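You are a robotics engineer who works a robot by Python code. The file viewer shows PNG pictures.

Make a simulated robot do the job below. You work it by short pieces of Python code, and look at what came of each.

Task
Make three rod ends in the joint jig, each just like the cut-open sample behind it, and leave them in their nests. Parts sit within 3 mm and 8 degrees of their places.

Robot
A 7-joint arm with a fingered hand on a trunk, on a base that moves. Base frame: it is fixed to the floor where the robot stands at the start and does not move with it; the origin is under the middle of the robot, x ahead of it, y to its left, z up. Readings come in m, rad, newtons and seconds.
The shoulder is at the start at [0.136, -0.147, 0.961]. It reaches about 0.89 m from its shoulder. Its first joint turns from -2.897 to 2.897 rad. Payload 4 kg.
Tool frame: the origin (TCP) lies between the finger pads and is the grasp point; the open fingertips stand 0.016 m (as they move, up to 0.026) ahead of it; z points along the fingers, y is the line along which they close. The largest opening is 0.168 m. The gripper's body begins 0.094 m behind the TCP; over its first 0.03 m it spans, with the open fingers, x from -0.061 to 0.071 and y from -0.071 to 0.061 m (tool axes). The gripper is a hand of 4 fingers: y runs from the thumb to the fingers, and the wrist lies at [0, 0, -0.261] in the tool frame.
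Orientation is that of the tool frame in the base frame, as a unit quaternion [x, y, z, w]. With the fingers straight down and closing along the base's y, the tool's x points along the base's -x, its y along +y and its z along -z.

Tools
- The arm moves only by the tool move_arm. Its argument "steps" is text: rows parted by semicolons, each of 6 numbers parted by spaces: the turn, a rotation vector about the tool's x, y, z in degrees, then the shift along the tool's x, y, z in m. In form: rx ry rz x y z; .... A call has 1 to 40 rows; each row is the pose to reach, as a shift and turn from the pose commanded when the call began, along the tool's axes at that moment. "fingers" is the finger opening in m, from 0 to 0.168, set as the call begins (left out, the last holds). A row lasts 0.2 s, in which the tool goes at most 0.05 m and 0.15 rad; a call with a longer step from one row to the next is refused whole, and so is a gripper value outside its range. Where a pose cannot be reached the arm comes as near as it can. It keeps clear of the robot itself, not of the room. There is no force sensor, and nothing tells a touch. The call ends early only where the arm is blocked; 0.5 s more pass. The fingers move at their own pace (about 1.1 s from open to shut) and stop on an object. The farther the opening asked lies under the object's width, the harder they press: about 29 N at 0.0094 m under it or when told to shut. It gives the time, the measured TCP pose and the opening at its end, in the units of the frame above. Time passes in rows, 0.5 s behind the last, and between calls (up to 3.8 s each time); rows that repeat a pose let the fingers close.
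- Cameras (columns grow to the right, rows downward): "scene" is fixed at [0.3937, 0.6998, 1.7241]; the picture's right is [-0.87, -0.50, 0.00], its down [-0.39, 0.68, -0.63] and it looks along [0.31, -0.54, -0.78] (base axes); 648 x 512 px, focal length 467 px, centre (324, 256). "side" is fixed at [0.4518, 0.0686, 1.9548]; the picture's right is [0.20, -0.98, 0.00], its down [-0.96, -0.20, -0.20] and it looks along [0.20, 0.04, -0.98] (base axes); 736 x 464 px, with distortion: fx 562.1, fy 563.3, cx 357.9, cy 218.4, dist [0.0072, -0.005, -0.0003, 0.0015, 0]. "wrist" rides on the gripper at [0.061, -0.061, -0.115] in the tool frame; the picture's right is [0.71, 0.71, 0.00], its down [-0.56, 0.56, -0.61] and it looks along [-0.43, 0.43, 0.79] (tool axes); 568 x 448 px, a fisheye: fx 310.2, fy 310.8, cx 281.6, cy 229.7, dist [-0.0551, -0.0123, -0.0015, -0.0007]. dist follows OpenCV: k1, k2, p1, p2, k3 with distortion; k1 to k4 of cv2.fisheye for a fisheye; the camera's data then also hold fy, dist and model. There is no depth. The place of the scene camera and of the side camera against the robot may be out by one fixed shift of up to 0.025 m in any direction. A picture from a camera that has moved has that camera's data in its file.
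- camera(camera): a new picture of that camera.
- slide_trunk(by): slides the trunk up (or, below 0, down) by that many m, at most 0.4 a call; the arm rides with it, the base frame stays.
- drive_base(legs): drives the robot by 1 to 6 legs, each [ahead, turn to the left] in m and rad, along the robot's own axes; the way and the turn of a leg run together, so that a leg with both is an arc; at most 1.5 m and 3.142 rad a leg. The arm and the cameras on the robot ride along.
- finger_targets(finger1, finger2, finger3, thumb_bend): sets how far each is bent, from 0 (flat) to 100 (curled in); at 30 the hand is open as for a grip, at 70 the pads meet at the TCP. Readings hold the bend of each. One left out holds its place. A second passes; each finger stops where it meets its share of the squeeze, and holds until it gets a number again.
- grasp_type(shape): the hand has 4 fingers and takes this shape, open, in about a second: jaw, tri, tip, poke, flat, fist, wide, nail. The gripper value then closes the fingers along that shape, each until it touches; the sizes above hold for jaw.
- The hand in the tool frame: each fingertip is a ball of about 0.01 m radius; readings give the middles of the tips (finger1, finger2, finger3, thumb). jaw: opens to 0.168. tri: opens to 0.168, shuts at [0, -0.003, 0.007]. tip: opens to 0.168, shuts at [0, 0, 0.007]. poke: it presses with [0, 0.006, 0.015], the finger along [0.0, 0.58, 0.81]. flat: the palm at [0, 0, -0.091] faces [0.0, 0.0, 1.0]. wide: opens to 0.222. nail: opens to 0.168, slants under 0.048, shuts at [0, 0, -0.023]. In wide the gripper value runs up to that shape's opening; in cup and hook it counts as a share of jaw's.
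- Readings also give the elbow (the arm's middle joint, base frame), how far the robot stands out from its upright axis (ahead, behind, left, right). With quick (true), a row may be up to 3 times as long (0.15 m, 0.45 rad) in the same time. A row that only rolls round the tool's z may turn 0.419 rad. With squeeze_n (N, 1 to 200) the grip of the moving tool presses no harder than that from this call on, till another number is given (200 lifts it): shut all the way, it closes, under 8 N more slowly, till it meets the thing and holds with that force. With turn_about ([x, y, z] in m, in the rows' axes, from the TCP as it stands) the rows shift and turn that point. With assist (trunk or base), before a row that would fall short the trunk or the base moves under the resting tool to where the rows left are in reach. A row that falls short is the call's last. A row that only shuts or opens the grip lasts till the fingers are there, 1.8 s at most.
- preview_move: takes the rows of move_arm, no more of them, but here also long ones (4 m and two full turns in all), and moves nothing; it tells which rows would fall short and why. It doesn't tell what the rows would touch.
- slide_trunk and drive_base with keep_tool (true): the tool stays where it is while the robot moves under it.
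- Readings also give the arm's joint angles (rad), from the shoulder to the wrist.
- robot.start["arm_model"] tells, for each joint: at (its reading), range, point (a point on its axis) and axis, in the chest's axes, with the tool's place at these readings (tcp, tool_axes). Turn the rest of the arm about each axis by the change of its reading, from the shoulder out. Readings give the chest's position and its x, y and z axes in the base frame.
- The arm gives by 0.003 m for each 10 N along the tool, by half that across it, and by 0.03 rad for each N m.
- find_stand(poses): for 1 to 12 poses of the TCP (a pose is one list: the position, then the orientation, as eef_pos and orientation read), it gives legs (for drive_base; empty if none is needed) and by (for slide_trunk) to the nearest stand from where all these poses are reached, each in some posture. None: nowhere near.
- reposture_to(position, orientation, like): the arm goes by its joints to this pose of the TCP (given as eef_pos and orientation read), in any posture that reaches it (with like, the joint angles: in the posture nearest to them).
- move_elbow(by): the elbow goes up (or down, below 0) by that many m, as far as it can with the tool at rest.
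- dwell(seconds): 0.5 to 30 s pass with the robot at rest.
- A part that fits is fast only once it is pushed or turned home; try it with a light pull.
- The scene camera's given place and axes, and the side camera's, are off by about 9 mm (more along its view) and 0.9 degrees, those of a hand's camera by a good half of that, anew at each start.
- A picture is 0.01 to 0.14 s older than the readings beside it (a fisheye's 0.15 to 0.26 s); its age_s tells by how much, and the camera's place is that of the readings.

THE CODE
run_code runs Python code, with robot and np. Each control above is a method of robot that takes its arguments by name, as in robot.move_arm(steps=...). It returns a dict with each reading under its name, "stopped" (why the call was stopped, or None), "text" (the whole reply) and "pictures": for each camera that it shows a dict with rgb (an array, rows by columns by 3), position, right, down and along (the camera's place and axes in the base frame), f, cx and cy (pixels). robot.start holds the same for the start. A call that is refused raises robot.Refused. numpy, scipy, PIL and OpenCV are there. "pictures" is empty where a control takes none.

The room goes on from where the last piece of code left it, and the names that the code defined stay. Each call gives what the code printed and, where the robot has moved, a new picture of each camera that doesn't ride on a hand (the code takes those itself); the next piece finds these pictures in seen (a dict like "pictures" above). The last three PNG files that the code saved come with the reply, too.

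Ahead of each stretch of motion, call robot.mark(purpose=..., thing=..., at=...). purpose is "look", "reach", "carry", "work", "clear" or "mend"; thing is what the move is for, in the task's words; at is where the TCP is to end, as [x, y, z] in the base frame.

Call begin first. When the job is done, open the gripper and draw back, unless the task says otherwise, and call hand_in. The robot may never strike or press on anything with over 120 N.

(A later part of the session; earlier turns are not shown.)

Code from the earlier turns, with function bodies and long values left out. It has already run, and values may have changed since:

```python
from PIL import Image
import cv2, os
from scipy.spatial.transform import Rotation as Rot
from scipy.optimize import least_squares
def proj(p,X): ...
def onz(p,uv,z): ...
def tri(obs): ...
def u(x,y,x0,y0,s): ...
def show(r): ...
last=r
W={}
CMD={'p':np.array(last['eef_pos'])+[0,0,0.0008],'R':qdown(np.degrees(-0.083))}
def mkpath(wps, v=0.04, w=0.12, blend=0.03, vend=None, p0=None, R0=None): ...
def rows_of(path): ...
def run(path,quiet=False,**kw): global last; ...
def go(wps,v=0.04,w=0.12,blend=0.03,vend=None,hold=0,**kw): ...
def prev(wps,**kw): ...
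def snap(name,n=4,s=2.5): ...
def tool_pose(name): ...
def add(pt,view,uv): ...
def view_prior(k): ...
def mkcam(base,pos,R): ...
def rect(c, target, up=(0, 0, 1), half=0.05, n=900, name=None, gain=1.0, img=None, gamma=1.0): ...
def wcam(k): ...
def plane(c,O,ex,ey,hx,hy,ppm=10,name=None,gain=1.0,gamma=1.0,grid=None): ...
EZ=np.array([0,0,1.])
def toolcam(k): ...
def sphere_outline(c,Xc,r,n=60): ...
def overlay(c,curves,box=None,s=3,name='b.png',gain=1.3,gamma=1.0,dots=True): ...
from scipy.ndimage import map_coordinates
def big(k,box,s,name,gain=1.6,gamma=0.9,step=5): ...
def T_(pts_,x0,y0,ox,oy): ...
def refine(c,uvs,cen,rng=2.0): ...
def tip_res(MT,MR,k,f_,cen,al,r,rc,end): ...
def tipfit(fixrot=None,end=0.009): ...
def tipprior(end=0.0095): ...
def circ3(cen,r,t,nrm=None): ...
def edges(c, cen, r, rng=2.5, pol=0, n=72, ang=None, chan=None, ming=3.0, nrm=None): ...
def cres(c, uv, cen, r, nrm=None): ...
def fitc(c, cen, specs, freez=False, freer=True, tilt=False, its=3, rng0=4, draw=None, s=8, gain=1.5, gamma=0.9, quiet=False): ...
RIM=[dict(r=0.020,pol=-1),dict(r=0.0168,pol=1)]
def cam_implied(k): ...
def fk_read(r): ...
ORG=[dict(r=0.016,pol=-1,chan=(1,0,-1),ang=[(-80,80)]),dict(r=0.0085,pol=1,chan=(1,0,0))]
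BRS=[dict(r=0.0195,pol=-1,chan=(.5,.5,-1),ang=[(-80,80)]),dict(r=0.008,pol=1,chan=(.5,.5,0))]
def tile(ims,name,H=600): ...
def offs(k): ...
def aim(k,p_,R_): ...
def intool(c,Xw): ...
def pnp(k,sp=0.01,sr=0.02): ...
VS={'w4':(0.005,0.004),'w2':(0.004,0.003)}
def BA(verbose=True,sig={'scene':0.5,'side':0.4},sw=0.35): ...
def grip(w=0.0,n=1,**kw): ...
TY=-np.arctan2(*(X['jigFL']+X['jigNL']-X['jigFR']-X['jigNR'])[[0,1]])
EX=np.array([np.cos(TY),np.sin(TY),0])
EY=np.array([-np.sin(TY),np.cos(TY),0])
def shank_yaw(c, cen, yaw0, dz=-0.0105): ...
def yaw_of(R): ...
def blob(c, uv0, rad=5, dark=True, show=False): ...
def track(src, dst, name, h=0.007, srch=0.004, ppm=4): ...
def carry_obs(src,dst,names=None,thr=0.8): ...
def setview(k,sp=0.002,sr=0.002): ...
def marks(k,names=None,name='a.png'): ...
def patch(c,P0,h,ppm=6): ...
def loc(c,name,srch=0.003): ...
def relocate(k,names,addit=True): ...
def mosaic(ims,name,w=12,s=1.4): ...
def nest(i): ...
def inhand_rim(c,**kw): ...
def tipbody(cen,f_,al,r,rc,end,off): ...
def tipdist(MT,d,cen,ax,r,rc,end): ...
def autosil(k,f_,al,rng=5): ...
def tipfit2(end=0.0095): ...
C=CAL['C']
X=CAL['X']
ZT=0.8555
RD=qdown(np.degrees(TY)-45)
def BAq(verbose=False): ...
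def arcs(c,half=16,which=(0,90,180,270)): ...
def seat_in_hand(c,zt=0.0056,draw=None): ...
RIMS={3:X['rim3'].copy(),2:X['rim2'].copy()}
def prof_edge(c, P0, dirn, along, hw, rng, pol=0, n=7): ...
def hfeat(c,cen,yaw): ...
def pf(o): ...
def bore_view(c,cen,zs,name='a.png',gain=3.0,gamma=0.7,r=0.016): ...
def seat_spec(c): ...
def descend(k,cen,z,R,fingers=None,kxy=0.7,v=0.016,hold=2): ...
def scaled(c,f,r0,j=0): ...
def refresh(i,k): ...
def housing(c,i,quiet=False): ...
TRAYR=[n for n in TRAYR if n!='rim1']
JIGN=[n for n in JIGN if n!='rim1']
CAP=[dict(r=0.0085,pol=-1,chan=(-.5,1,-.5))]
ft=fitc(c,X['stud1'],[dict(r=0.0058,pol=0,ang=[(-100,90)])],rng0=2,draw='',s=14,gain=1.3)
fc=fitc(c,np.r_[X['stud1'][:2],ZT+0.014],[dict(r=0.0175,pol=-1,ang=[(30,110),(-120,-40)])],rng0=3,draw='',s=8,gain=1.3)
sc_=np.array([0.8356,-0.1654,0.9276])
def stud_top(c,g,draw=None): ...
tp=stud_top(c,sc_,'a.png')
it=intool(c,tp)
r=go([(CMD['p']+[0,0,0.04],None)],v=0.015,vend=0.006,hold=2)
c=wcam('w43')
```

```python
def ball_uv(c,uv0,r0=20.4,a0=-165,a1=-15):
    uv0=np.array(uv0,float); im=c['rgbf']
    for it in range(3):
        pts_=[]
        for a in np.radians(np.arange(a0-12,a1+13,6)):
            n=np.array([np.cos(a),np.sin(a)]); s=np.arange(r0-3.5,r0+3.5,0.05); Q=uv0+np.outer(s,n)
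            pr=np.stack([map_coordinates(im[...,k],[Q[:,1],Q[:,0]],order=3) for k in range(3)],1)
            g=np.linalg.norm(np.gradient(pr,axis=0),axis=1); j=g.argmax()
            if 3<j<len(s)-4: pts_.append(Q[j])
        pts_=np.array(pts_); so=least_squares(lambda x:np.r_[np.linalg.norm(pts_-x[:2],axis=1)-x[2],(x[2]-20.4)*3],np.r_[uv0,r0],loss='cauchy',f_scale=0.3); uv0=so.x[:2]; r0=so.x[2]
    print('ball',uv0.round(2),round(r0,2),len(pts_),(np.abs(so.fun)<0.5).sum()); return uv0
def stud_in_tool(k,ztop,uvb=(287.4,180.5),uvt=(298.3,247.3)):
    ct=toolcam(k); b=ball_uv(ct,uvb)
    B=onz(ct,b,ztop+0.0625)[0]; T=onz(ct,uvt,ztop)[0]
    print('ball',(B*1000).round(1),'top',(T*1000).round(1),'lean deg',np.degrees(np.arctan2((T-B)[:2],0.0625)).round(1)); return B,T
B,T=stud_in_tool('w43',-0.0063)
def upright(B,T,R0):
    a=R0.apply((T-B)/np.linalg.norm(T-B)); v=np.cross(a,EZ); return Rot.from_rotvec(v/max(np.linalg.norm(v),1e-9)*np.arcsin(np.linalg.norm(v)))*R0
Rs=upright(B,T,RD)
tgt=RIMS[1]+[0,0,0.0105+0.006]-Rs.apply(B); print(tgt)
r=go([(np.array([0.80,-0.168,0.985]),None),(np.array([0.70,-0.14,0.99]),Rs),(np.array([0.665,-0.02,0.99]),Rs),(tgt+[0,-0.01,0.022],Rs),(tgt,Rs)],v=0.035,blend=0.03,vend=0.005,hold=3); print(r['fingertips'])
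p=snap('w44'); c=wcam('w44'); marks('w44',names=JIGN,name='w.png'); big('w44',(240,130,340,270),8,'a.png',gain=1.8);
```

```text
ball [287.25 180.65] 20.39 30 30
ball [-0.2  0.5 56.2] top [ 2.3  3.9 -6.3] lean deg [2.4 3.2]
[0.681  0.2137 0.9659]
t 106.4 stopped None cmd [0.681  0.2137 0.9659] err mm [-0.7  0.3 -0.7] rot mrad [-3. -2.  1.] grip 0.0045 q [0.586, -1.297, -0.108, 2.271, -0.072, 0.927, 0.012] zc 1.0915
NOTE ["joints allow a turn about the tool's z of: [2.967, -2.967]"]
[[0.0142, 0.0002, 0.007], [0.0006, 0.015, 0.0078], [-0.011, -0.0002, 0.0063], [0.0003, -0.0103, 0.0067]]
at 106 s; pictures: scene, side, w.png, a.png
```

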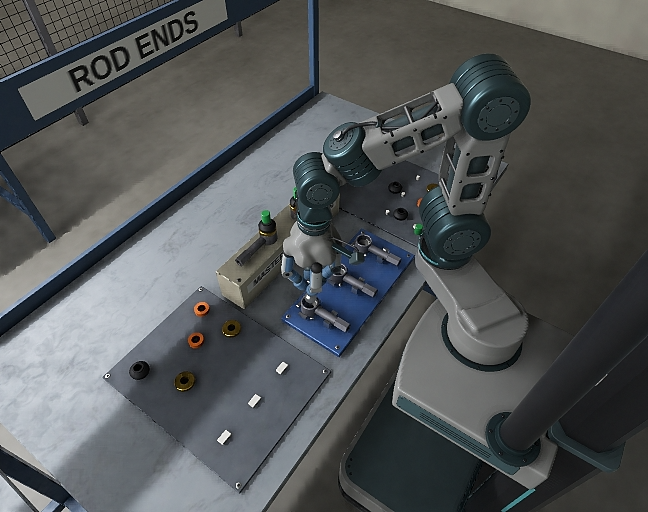

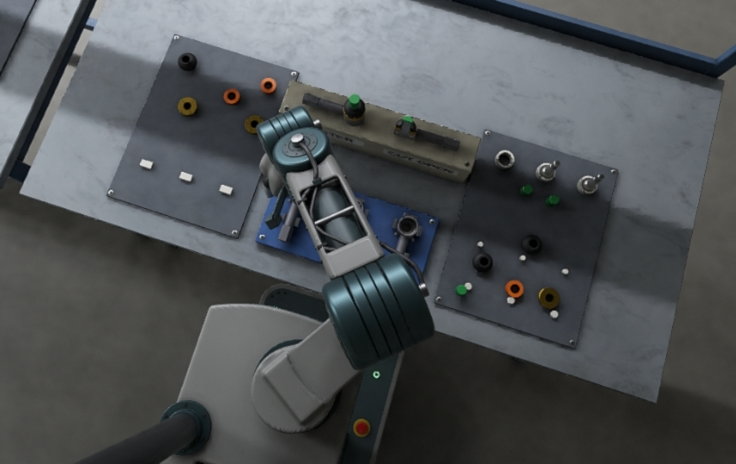

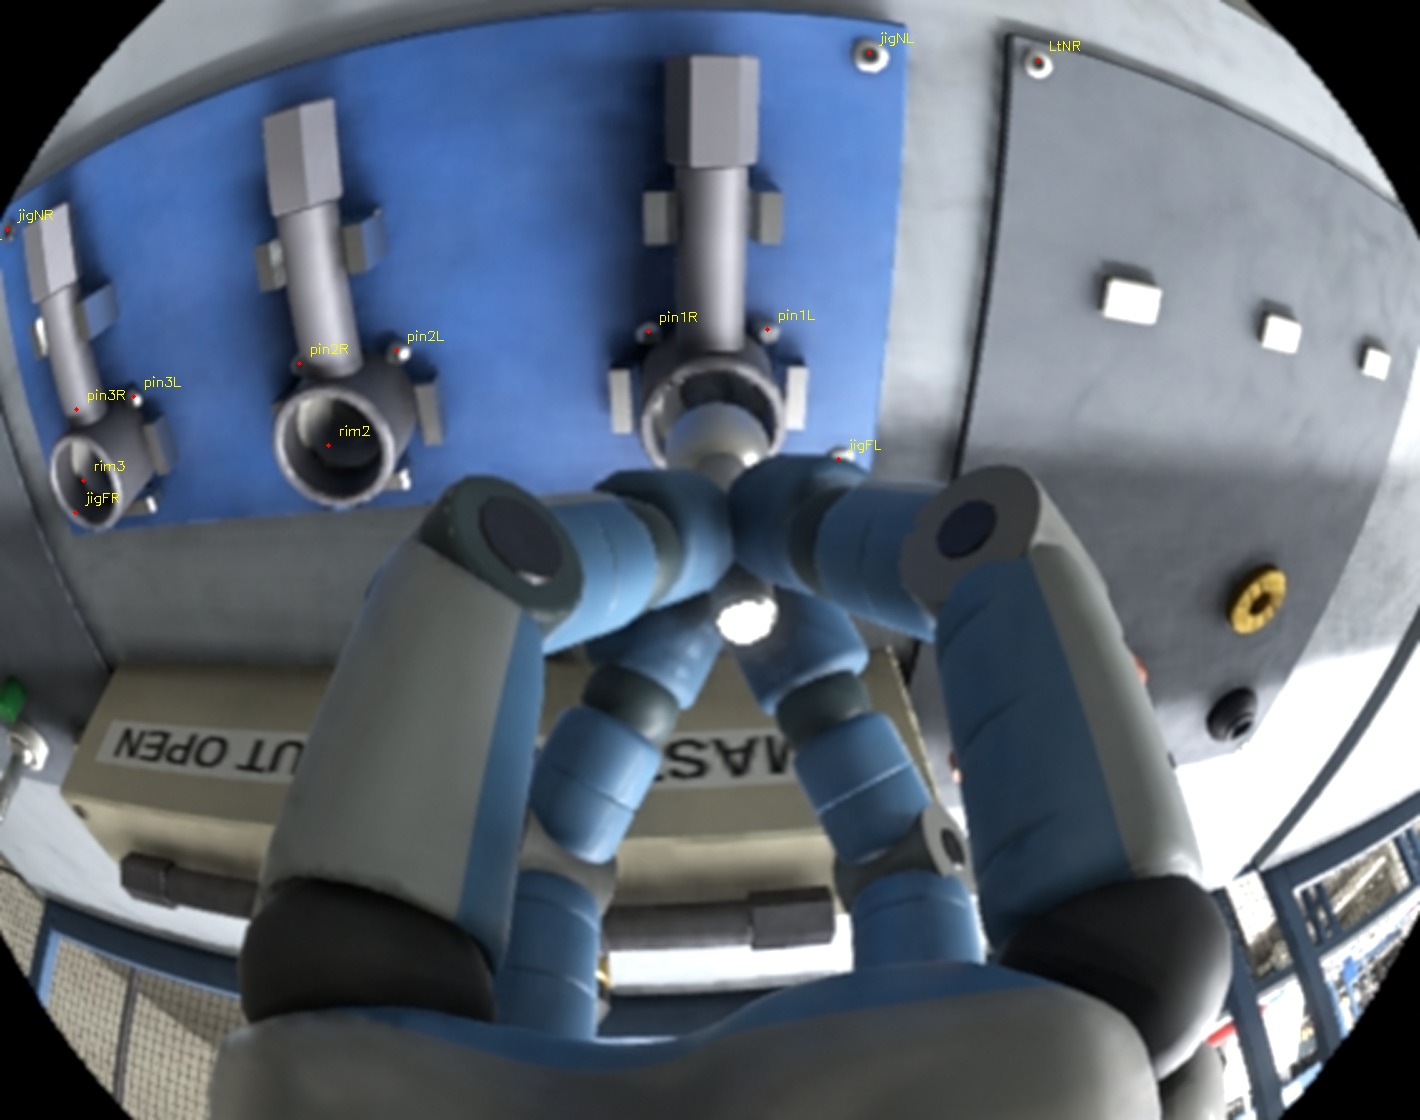

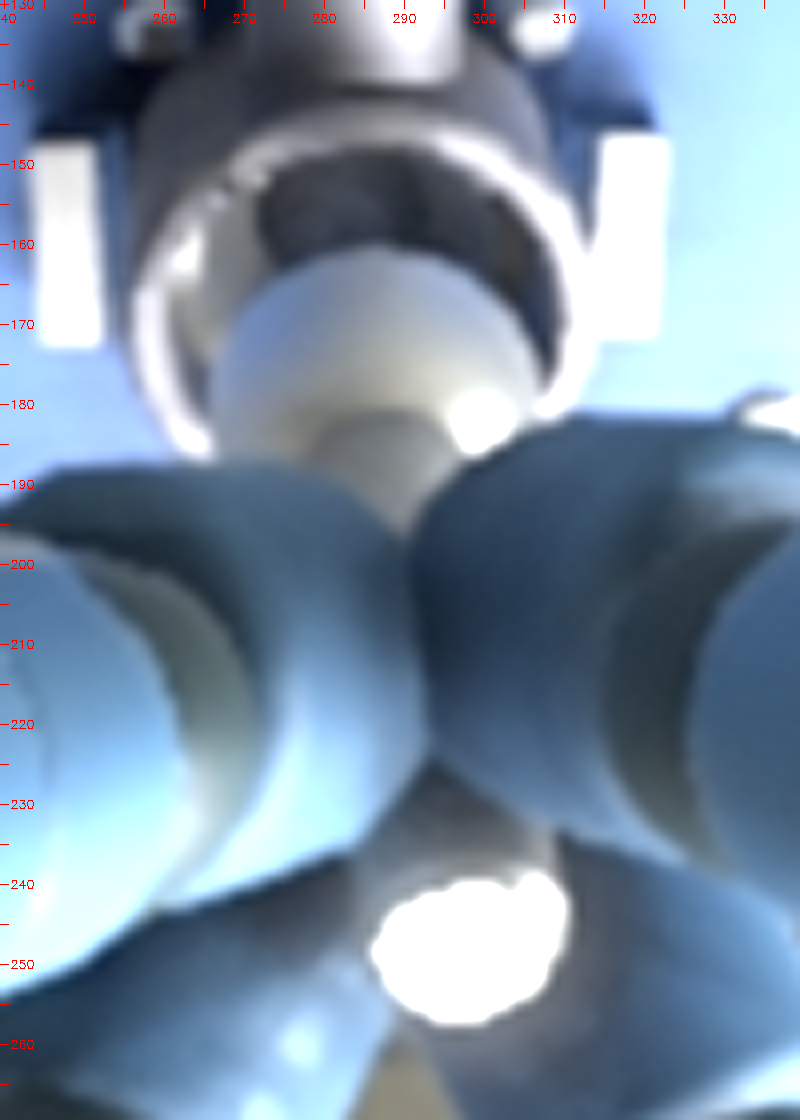

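```python
for k,xy in {'jigNL':(870,55),'LtNR':(1038,64),'pin1R':(648,333),'pin1L':(768,332),'pin2L':(398,353),'pin3L':(134,399),'brassL1':(1260,601)}.items(): add(k,'w44',u(*xy,0,0,2.5))
c=setview('w44')
def rim_near(c,i):
    y=np.degrees(TY)+180
    f=fitc(c,RIMS[i],[dict(r=0.0193,pol=-1,ang=[(y-100,y-40),(y+40,y+100)]),dict(r=0.0167,pol=1,ang=[(y-85,y+85)])],rng0=3,freer=False); return f['cen']
def stud_off(k,i,B0,ztop,uvt):
    c=wcam(k); ct=toolcam(k); B,T=stud_in_tool(k,ztop,proj(ct,B0)[0],uvt); p_,R_=c['tool']; Bw=p_+R_.apply(B); Tw=p_+R_.apply(T)
    rim=rim_near(c,i); d=Bw-rim; print('ball-rim',round(d@EX*1000,2),round(d@EY*1000,2),round(d[2]*1000,2),'top-ball',((Tw-Bw)*1000).round(1)); return d,B,T
d,B,T=stud_off('w44',1,B,-0.0063,(297.7,248.6))
assert np.hypot(*d[:2])<0.004
p1=CMD['p']-0.8*np.r_[d[:2],0]
r=go([(p1+[0,0,-0.008],None),(p1+[0,0,-d[2]-0.0145],None)],v=0.009,blend=0.004,vend=0.002,hold=2); print(r['fingertips'])
p=snap('w45'); carry_obs('w44','w45',['jigNL','LtNR','pin1L','pin1R','pin2L','pin3L','brassL1']); c=setview('w45'); print('tool-cmd',c['tool'][0]-CMD['p'])
big('w45',(240,130,340,270),8,'a.png',gain=1.8);
Tw=c['tool'][0]+c['tool'][1].apply(T); print('top-rim',Tw-RIMS[1])
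```

```text
w44 pnp mm/mrad [-0.9 -0.1  0.2  0.5 -0.4 -0.7] sd [0.2 0.2 0.3 1.4 1.8 1. ] res [-0.3  0.1  0.  -0.4  0.   0.  -0.1 -0.1  0.4  0.3  0.  -0.2 -0.3  0.4]
ball [286.68 181.85] 21.31 28 21
ball [-1.1  0.8 56.2] top [ 1.6  4.3 -6.3] lean deg [2.5 3.2]
centre [0.6821 0.218  0.8933] r mm [19.3 16.7] tilt deg [0. 0.] n 51 inl 44 med 0.15
ball-rim -0.32 -0.41 16.36 top-ball [-0.1  0.1 62.7]
t 108.7 stopped None cmd [0.6813 0.214  0.935 ] err mm [-0.5  1.1  1. ] rot mrad [-1.  1. -1.] grip 0.0038 q [0.668, -1.391, 0.007, 2.264, -0.063, 0.817, 0.012] zc 1.0913
NOTE ["joints allow a turn about the tool's z of: [2.967, -2.967]"]
[[0.0142, 0.0002, 0.007], [0.0006, 0.015, 0.0078], [-0.011, -0.0002, 0.0063], [-0.0001, -0.0101, 0.0079]]
[('jigNL', 0.99), ('LtNR', 0.99), ('pin1L', 0.98), ('pin1R', 0.96), ('pin2L', 0.99), ('pin3L', 0.99), ('brassL1', 0.88)]
w45 pnp mm/mrad [ 0.3  0.2 -0.2  1.4 -1.  -0.6] sd [0.2 0.2 0.3 1.3 1.8 0.9] res [-0.2  0.  -0.  -0.5  0.1 -0.  -0.  -0.1  0.6 -0.  -0.2  0.2 -0.2  0.5]
tool-cmd [0.0001 0.0005 0.0007]
top-rim [0.0012 0.0004 0.049 ]
at 109 s; pictures: scene, side, w.png, a.png
```

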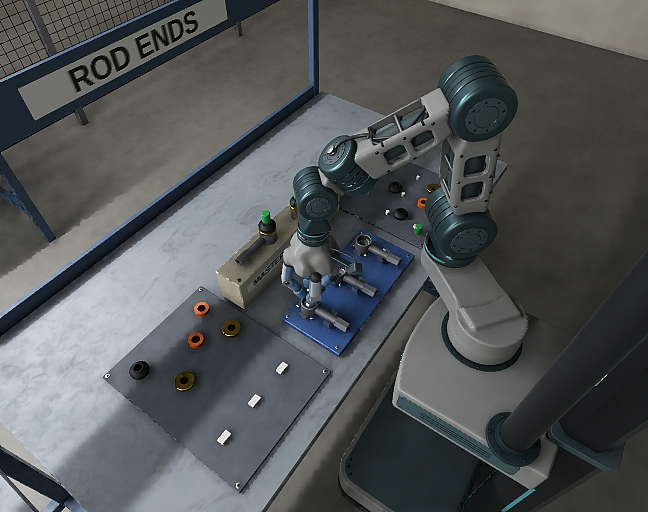

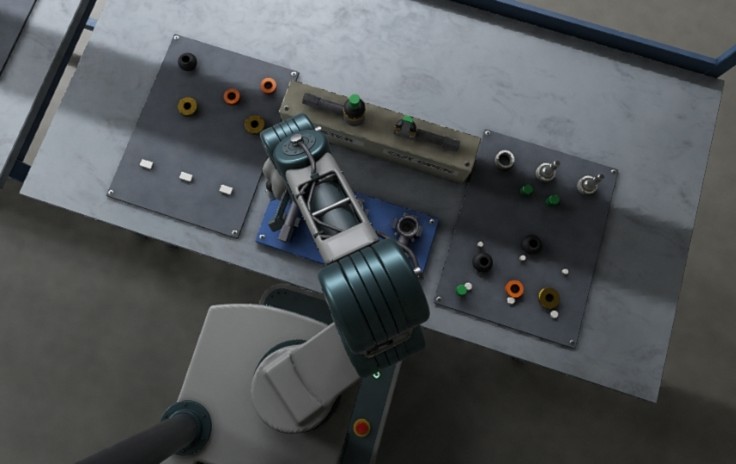

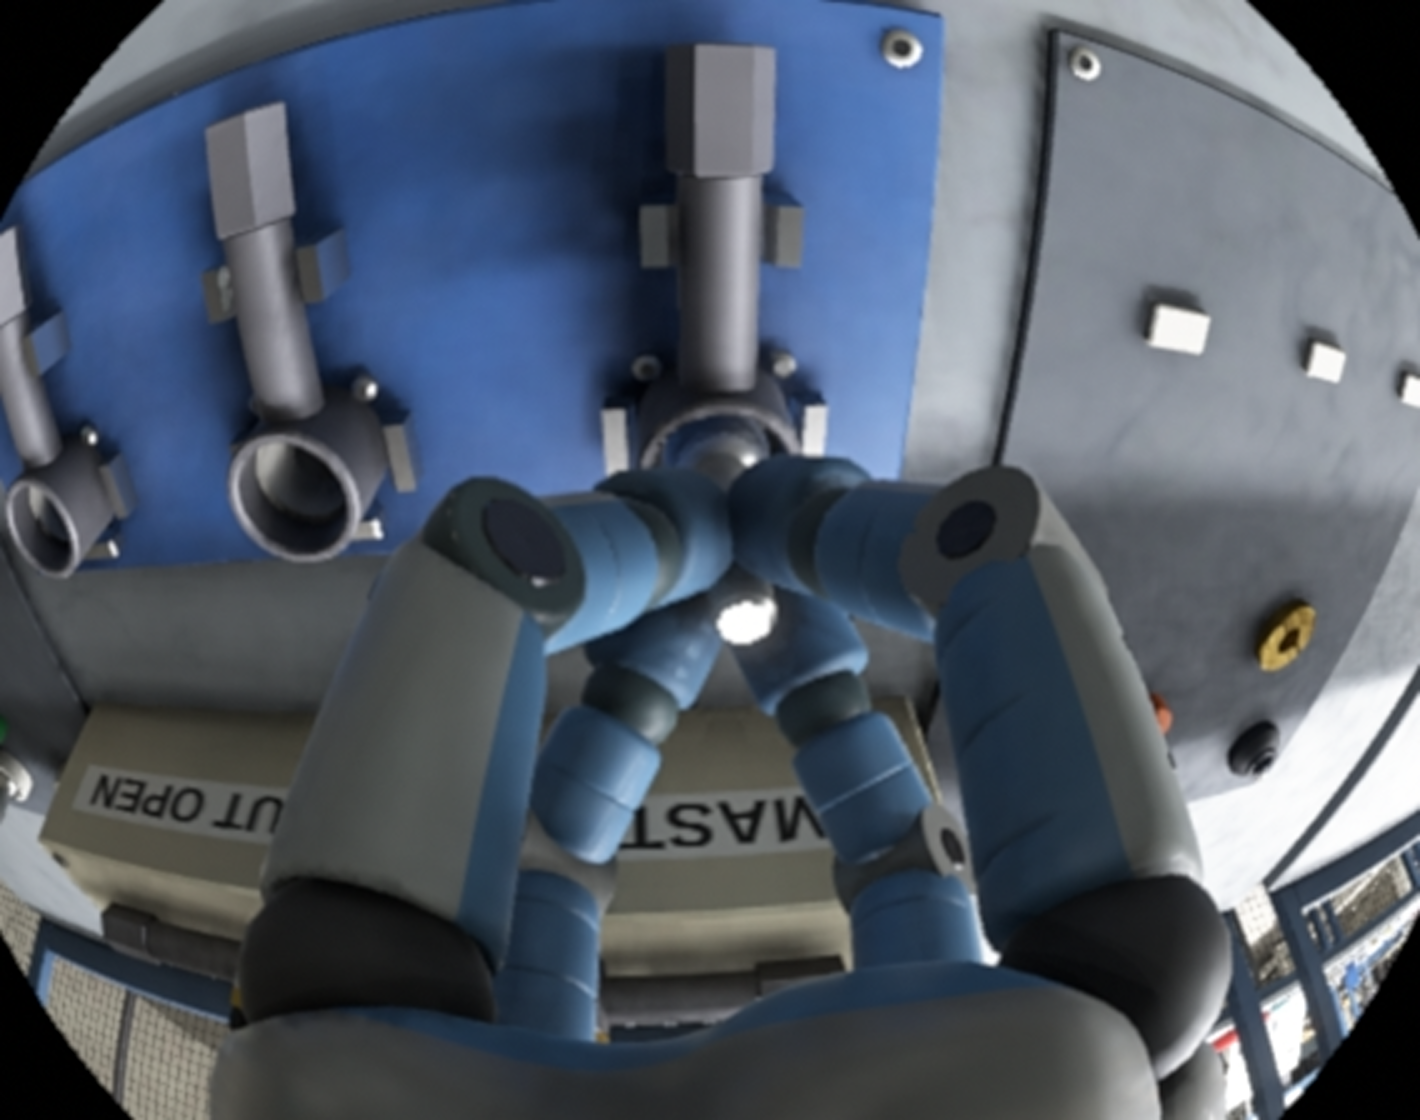

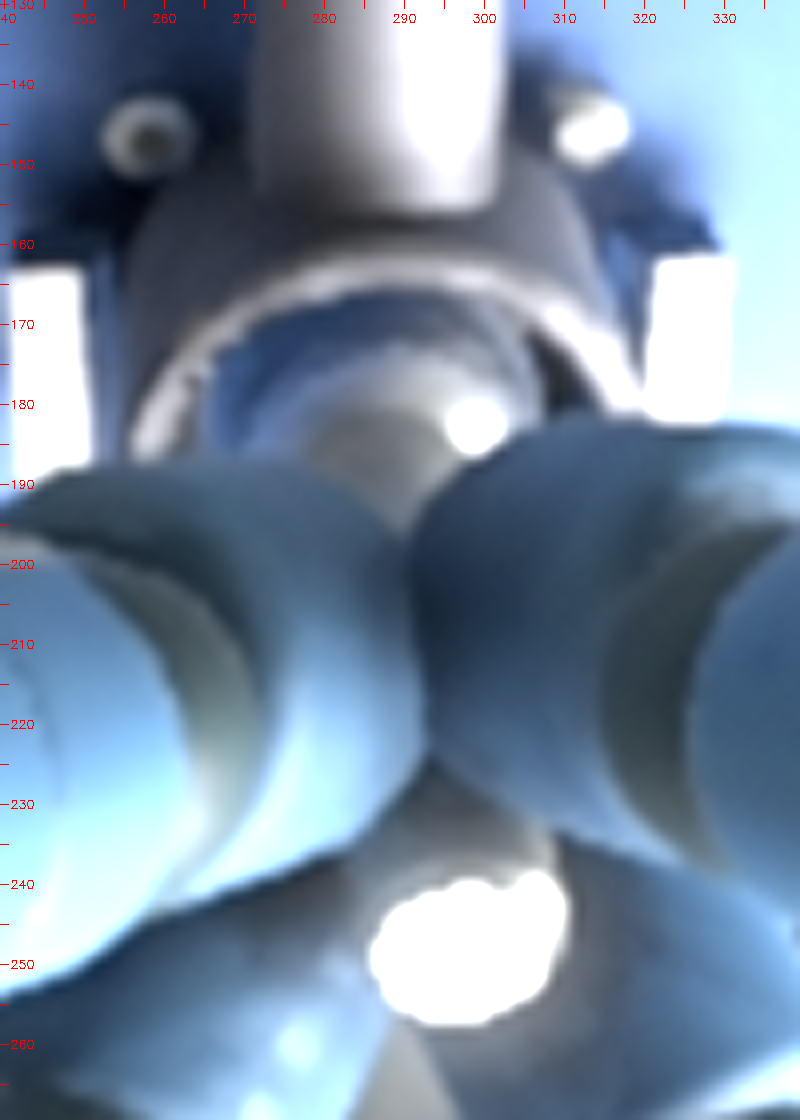

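```python
import inspect
print(RIM,ORG,BRS,CAP)
print(last['text'])
Image.fromarray(cv2.resize(W['w45']['rgb'],None,fx=2.5,fy=2.5,interpolation=cv2.INTER_CUBIC)).save('w.png')
```

```text
[{'r': 0.02, 'pol': -1}, {'r': 0.0168, 'pol': 1}] [{'r': 0.016, 'pol': -1, 'chan': (1, 0, -1), 'ang': [(-80, 80)]}, {'r': 0.0085, 'pol': 1, 'chan': (1, 0, 0)}] [{'r': 0.0195, 'pol': -1, 'chan': (0.5, 0.5, -1), 'ang': [(-80, 80)]}, {'r': 0.008, 'pol': 1, 'chan': (0.5, 0.5, 0)}] [{'r': 0.0085, 'pol': -1, 'chan': (-0.5, 1, -0.5)}]
t: 108.7
eef_pos: [0.6808, 0.2151, 0.936]
orientation: [0.432, 0.901, 0.033, -0.007]
grip_width: 0.0038
shape: jaw
bend: [68.0, 67.0, 70.0, 70.0]
fingertips: [[0.0142, 0.0002, 0.007], [0.0006, 0.015, 0.0078], [-0.011, -0.0002, 0.0063], [-0.0001, -0.0101, 0.0079]]
joint angles: [0.668, -1.391, 0.007, 2.264, -0.063, 0.817, 0.012]
elbow: [0.488, 0.0457, 1.3546]
joints allow a turn about the tool's z of: [2.967, -2.967]
trunk travel left (down, up): [-0.575, 0.015]
robot x, y, heading: [0.2732, 0.1453, -0.08]
stands out: [0.459, 0.257, 0.267, 0.267]
chest position: [0.2743, 0.1426, 1.0913]
chest axes: [[0.9967, -0.0809, 0.0001], [0.0809, 0.9967, 0.0], [-0.0001, 0.0, 1.0]]
at 109 s; pictures: w.png
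```

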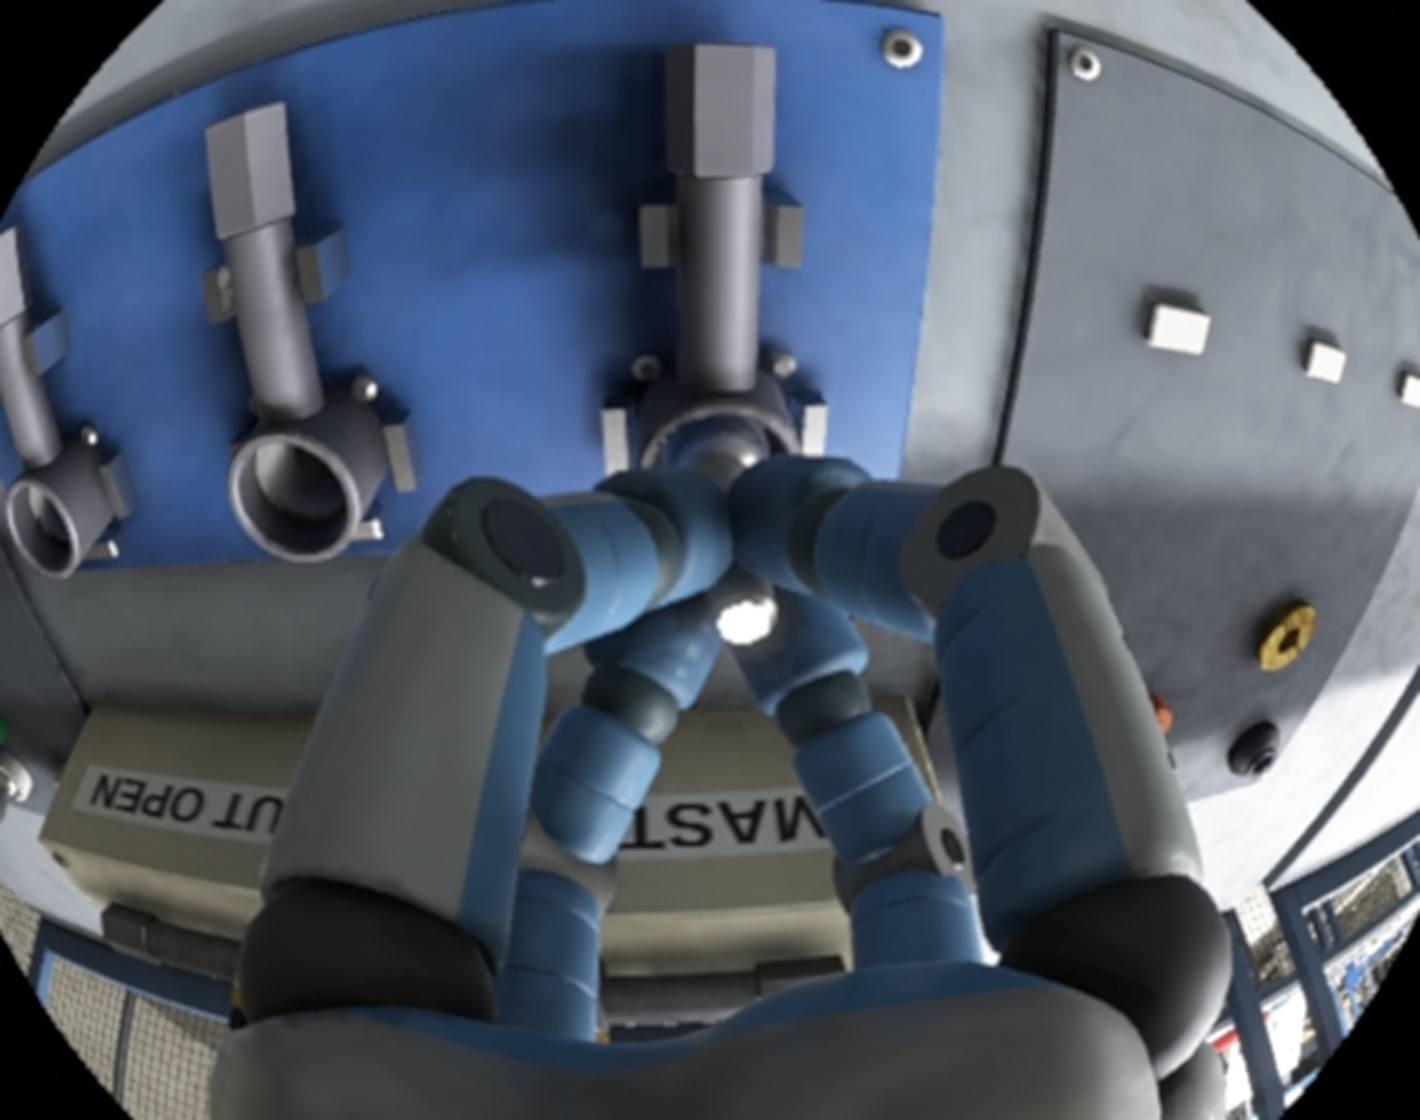

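```python
robot.mark(purpose='clear',thing='ball stud',at=[0.6813,0.214,0.98])
r=grip(0.042,n=2)
snap('w46')
```

```text
t 110.1 stopped None cmd [0.6813 0.214  0.935 ] err mm [0.6 0.8 0. ] rot mrad [ 1.  0. -1.] grip 0.043 q [0.668, -1.391, 0.009, 2.265, -0.063, 0.815, 0.012] zc 1.0913
NOTE ["joints allow a turn about the tool's z of: [2.967, -2.967]"]
tips [[0.0313, 0.0008, 0.0072], [-0.0004, 0.0307, 0.0058], [-0.0307, 0.0, 0.006], [-0.0002, -0.0312, 0.0067]] [60.0, 60.0, 60.0, 60.0]
at 110 s; pictures: scene, side, w.png
```

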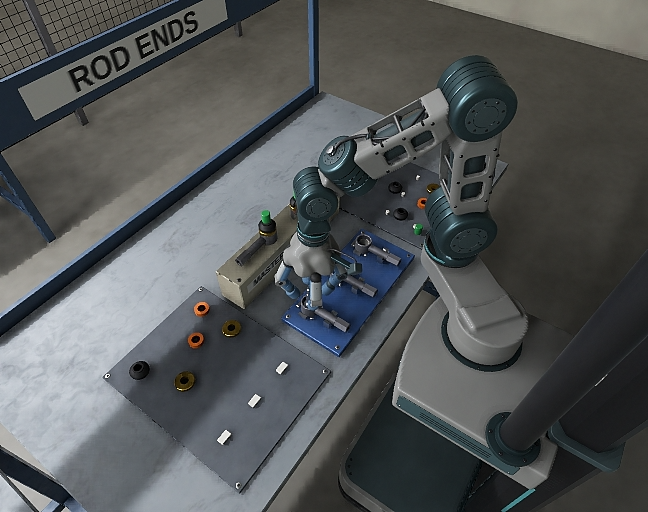

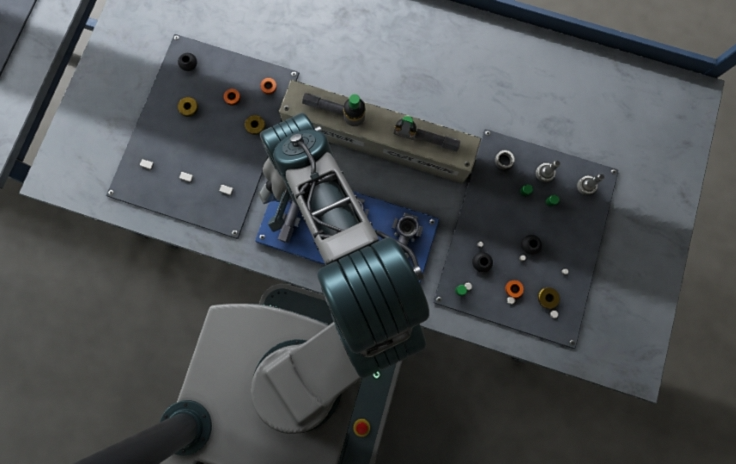

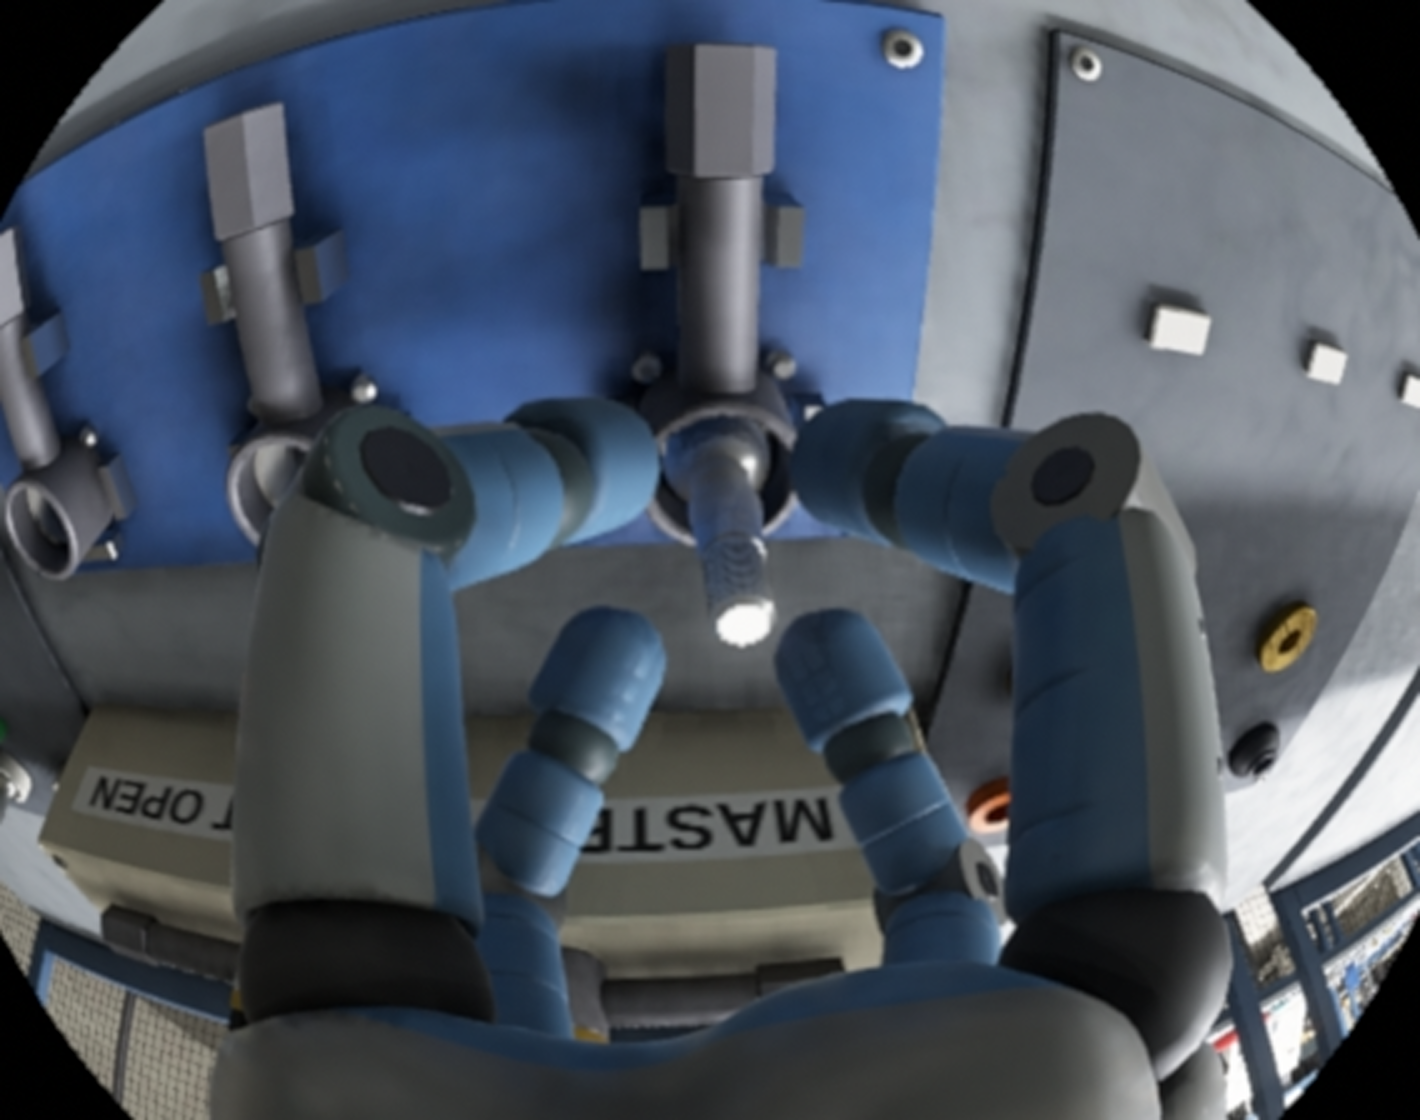

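```python
c=wcam('w46'); rim=rim_near(c,1); top=stud_top(c,rim+[0,0,0.0492],draw='a.png'); d=top-rim; print('top-rim',round(d@EX*1000,2),round(d@EY*1000,2),round(d[2]*1000,2))
s2=X['stud2']; print(s2)
wps=[(np.r_[CMD['p'][:2],0.985],None),((0.69,0.08,0.995),RD),((0.71,-0.14,0.99),RD),(np.r_[s2[:2]-[0.01,-0.01],0.978],RD),(np.r_[s2[:2],0.96],RD)]
print(prev(wps,v=0.045,vend=0.005))
```

```text
centre [0.6822 0.2184 0.8933] r mm [19.3 16.7] tilt deg [-0. -0.] n 30 inl 24 med 0.28
centre [0.6835 0.2179 0.9417] r mm [5.8] tilt deg [-0. -0.] n 29 inl 20 med 0.20
stud top in tool [ 1.5  3.9 -6.2]
top-rim 1.35 -0.36 49.2
[ 0.827  -0.249   0.9276]
every row is in reach
fingertips at the last pose, as now bent (base frame): [[0.808, -0.225, 0.953], [0.851, -0.23, 0.954], [0.847, -0.273, 0.954], [0.803, -0.268, 0.953]]
at 110 s; pictures: scene, side, a.png
```

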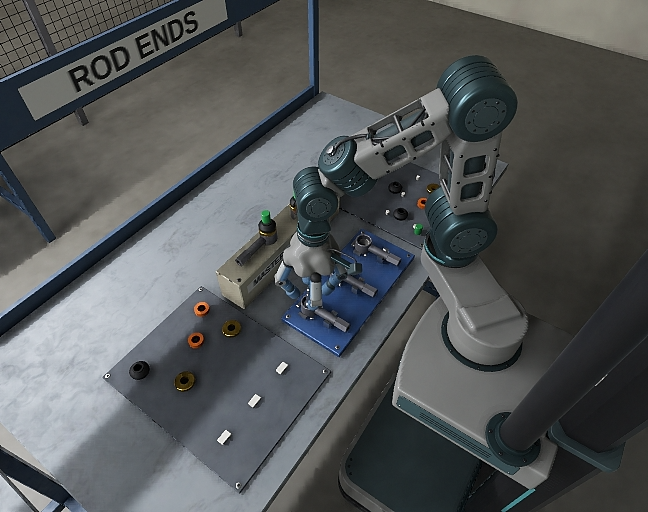

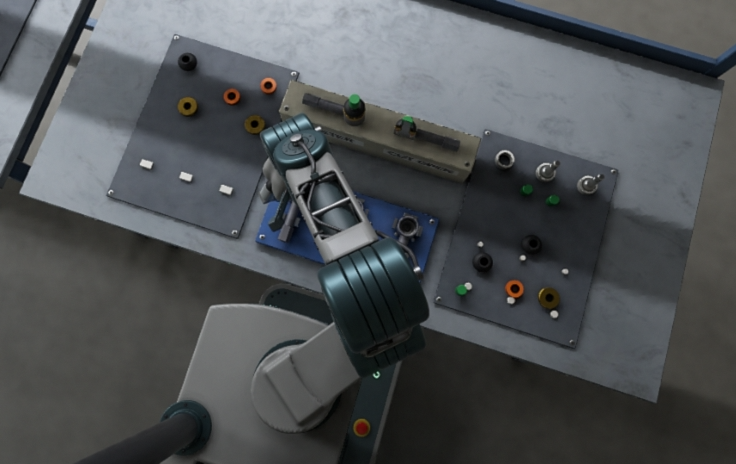

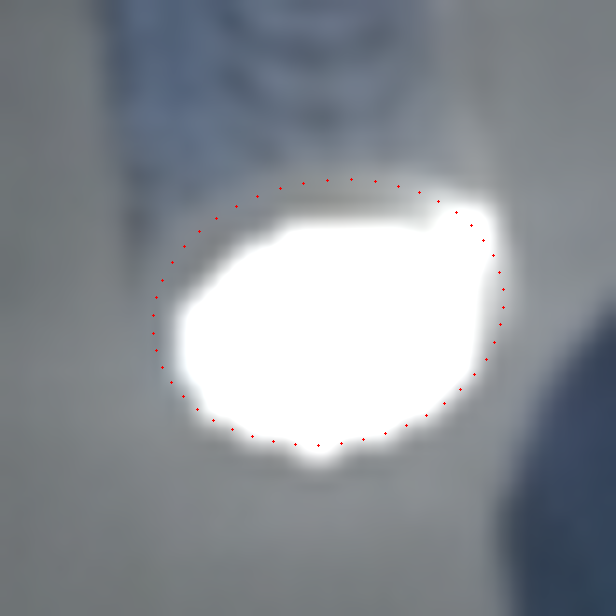

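```python
robot.mark(purpose='reach',thing='ball stud',at=[0.827,-0.249,0.922])
r=go(wps,v=0.045,vend=0.005,hold=3)
snap('w47')
c=wcam('w47'); t=stud_top(c,X['stud2'],draw='a.png'); print(t, (t-X['stud2'])*1000, offs('w47')[0]*1000)
```

```text
t 114.6 stopped None cmd [ 0.827 -0.249  0.96 ] err mm [ 0.7 -0.3 -0.2] rot mrad [3. 1. 4.] grip 0.043 q [0.974, -0.518, 0.684, 1.182, -0.005, 1.274, -1.211] zc 1.0902
NOTE ["joints allow a turn about the tool's z of: [4.363, -1.745]"]
centre [ 0.8281 -0.2504  0.9268] r mm [5.8] tilt deg [ 0. -0.] n 21 inl 14 med 0.27
stud top in tool [-0.9 -0.6 33.5]
[ 0.8281 -0.2504  0.9276] [ 1.0255 -1.3637  0.    ] [ 0.9421 -0.3056  0.3186]
at 115 s; pictures: scene, side, w.png, a.png
```

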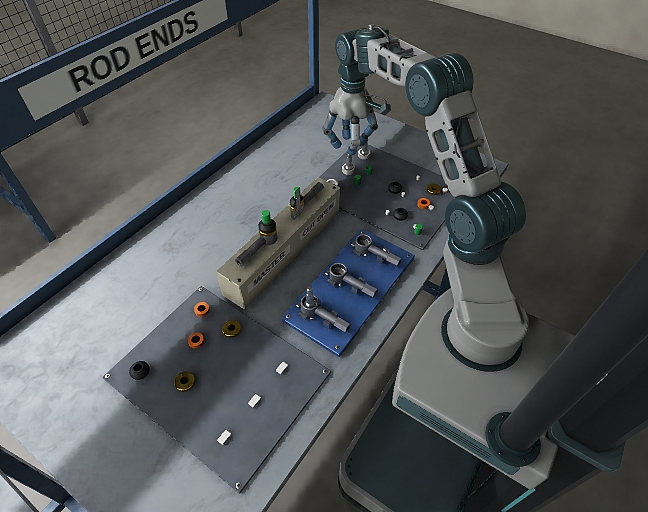

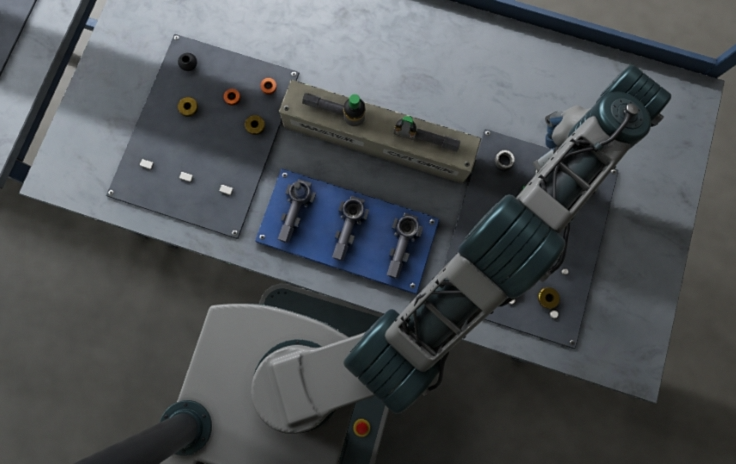

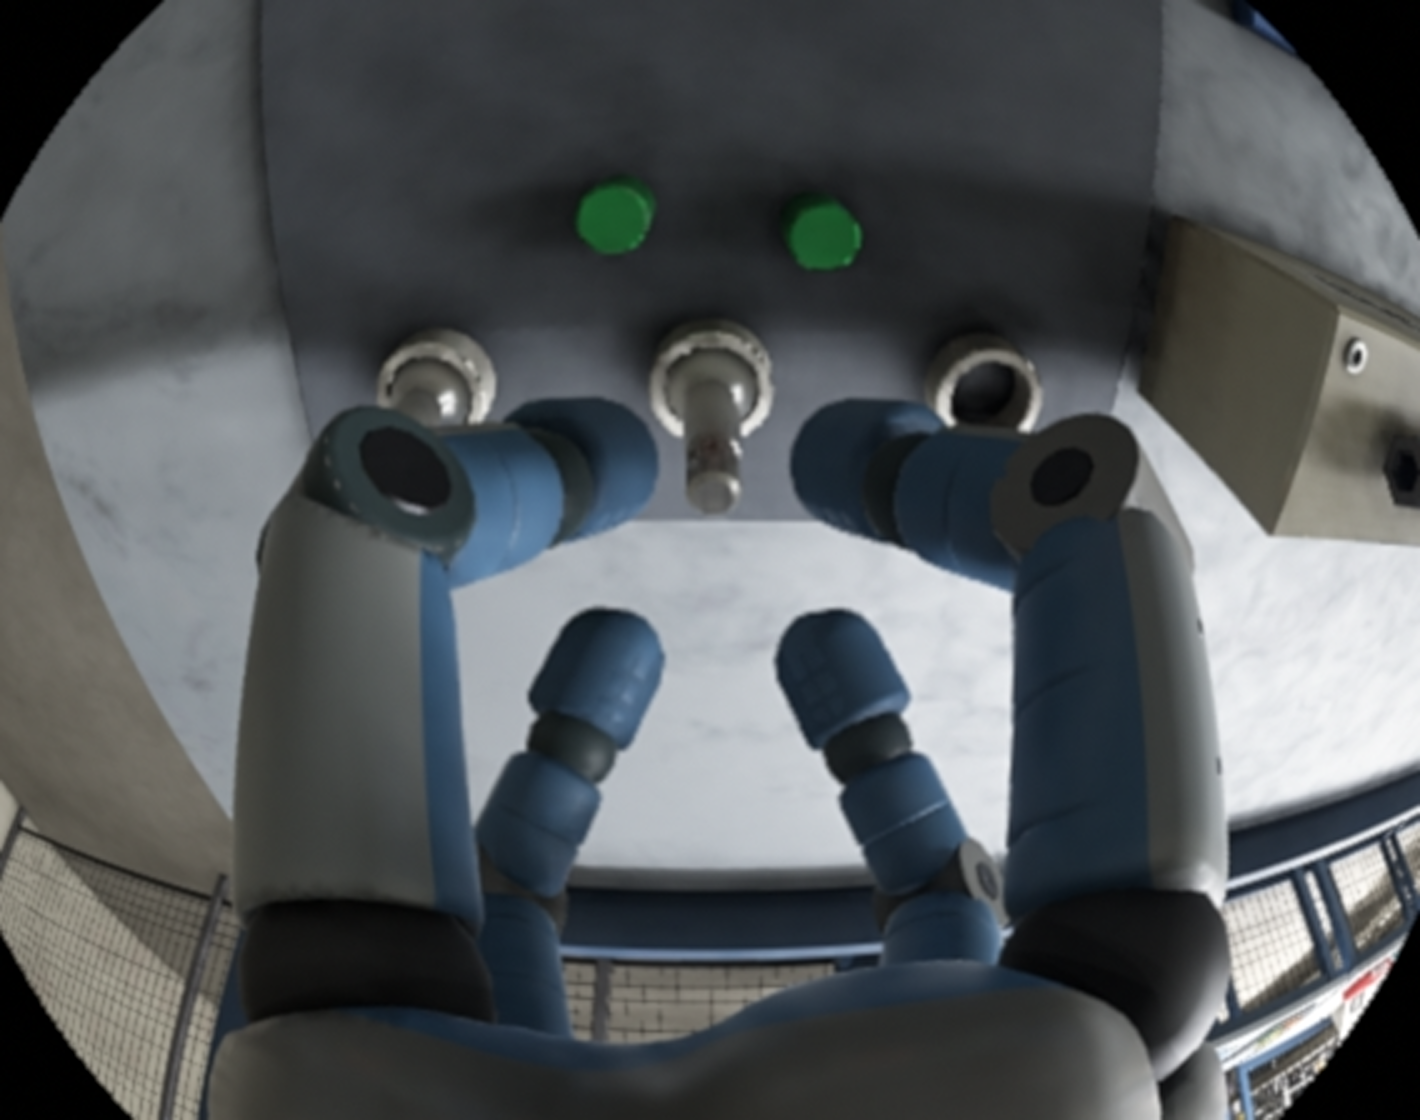

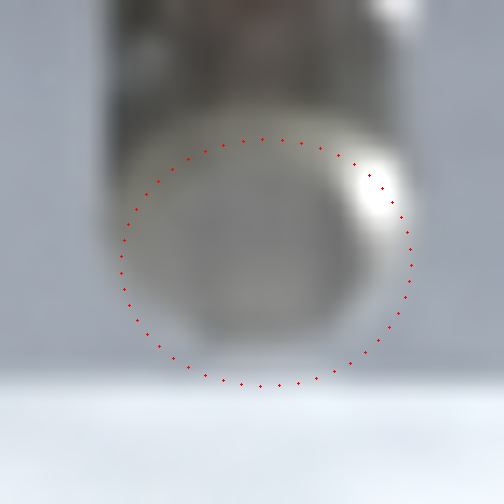

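```python
c=wcam('w47'); uv=proj(c,t-[0,0,0.0008])[0]+[-0.3,-1.1]; t2=onz(c,uv,0.9268)[0]; print(t2,intool(c,t2)*1000)
for n in('cap2','cap3'):
    f=fitc(c,X[n],CAP,rng0=5); print(n,(f['cen']-X[n])*1000)
r=descend('w47',t2,0.922,RD,fingers=0.034)
snap('w48'); big('w48',(255,160,325,270),10,'a.png',gain=1.3); print(proj(toolcam('w48'),[[0,0,-0.0056],[0,0,0.057]]))
```

```text
[ 0.8273 -0.2505  0.9268] [-0.5371 -1.2504 33.5171]
centre [ 0.7816 -0.217   0.8777] r mm [9.34] tilt deg [-0.  0.] n 72 inl 49 med 0.24
cap2 [ 0.0018 -1.5616  0.    ]
centre [ 0.7713 -0.2703  0.8778] r mm [9.37] tilt deg [-0.  0.] n 68 inl 63 med 0.19
cap3 [-0.054  -0.4289  0.    ]
t 116.3 stopped None cmd [ 0.8267 -0.2502  0.922 ] err mm [ 0.4 -0.3  0.5] rot mrad [ 2. -1.  2.] grip 0.0351 q [0.984, -0.531, 0.73, 1.241, -0.003, 1.169, -1.211] zc 1.0902
NOTE ["joints allow a turn about the tool's z of: [4.363, -1.745]"]
[[288.6512 244.4148]
 [286.947  179.3406]]
at 116 s; pictures: scene, side, w.png, a.png
```

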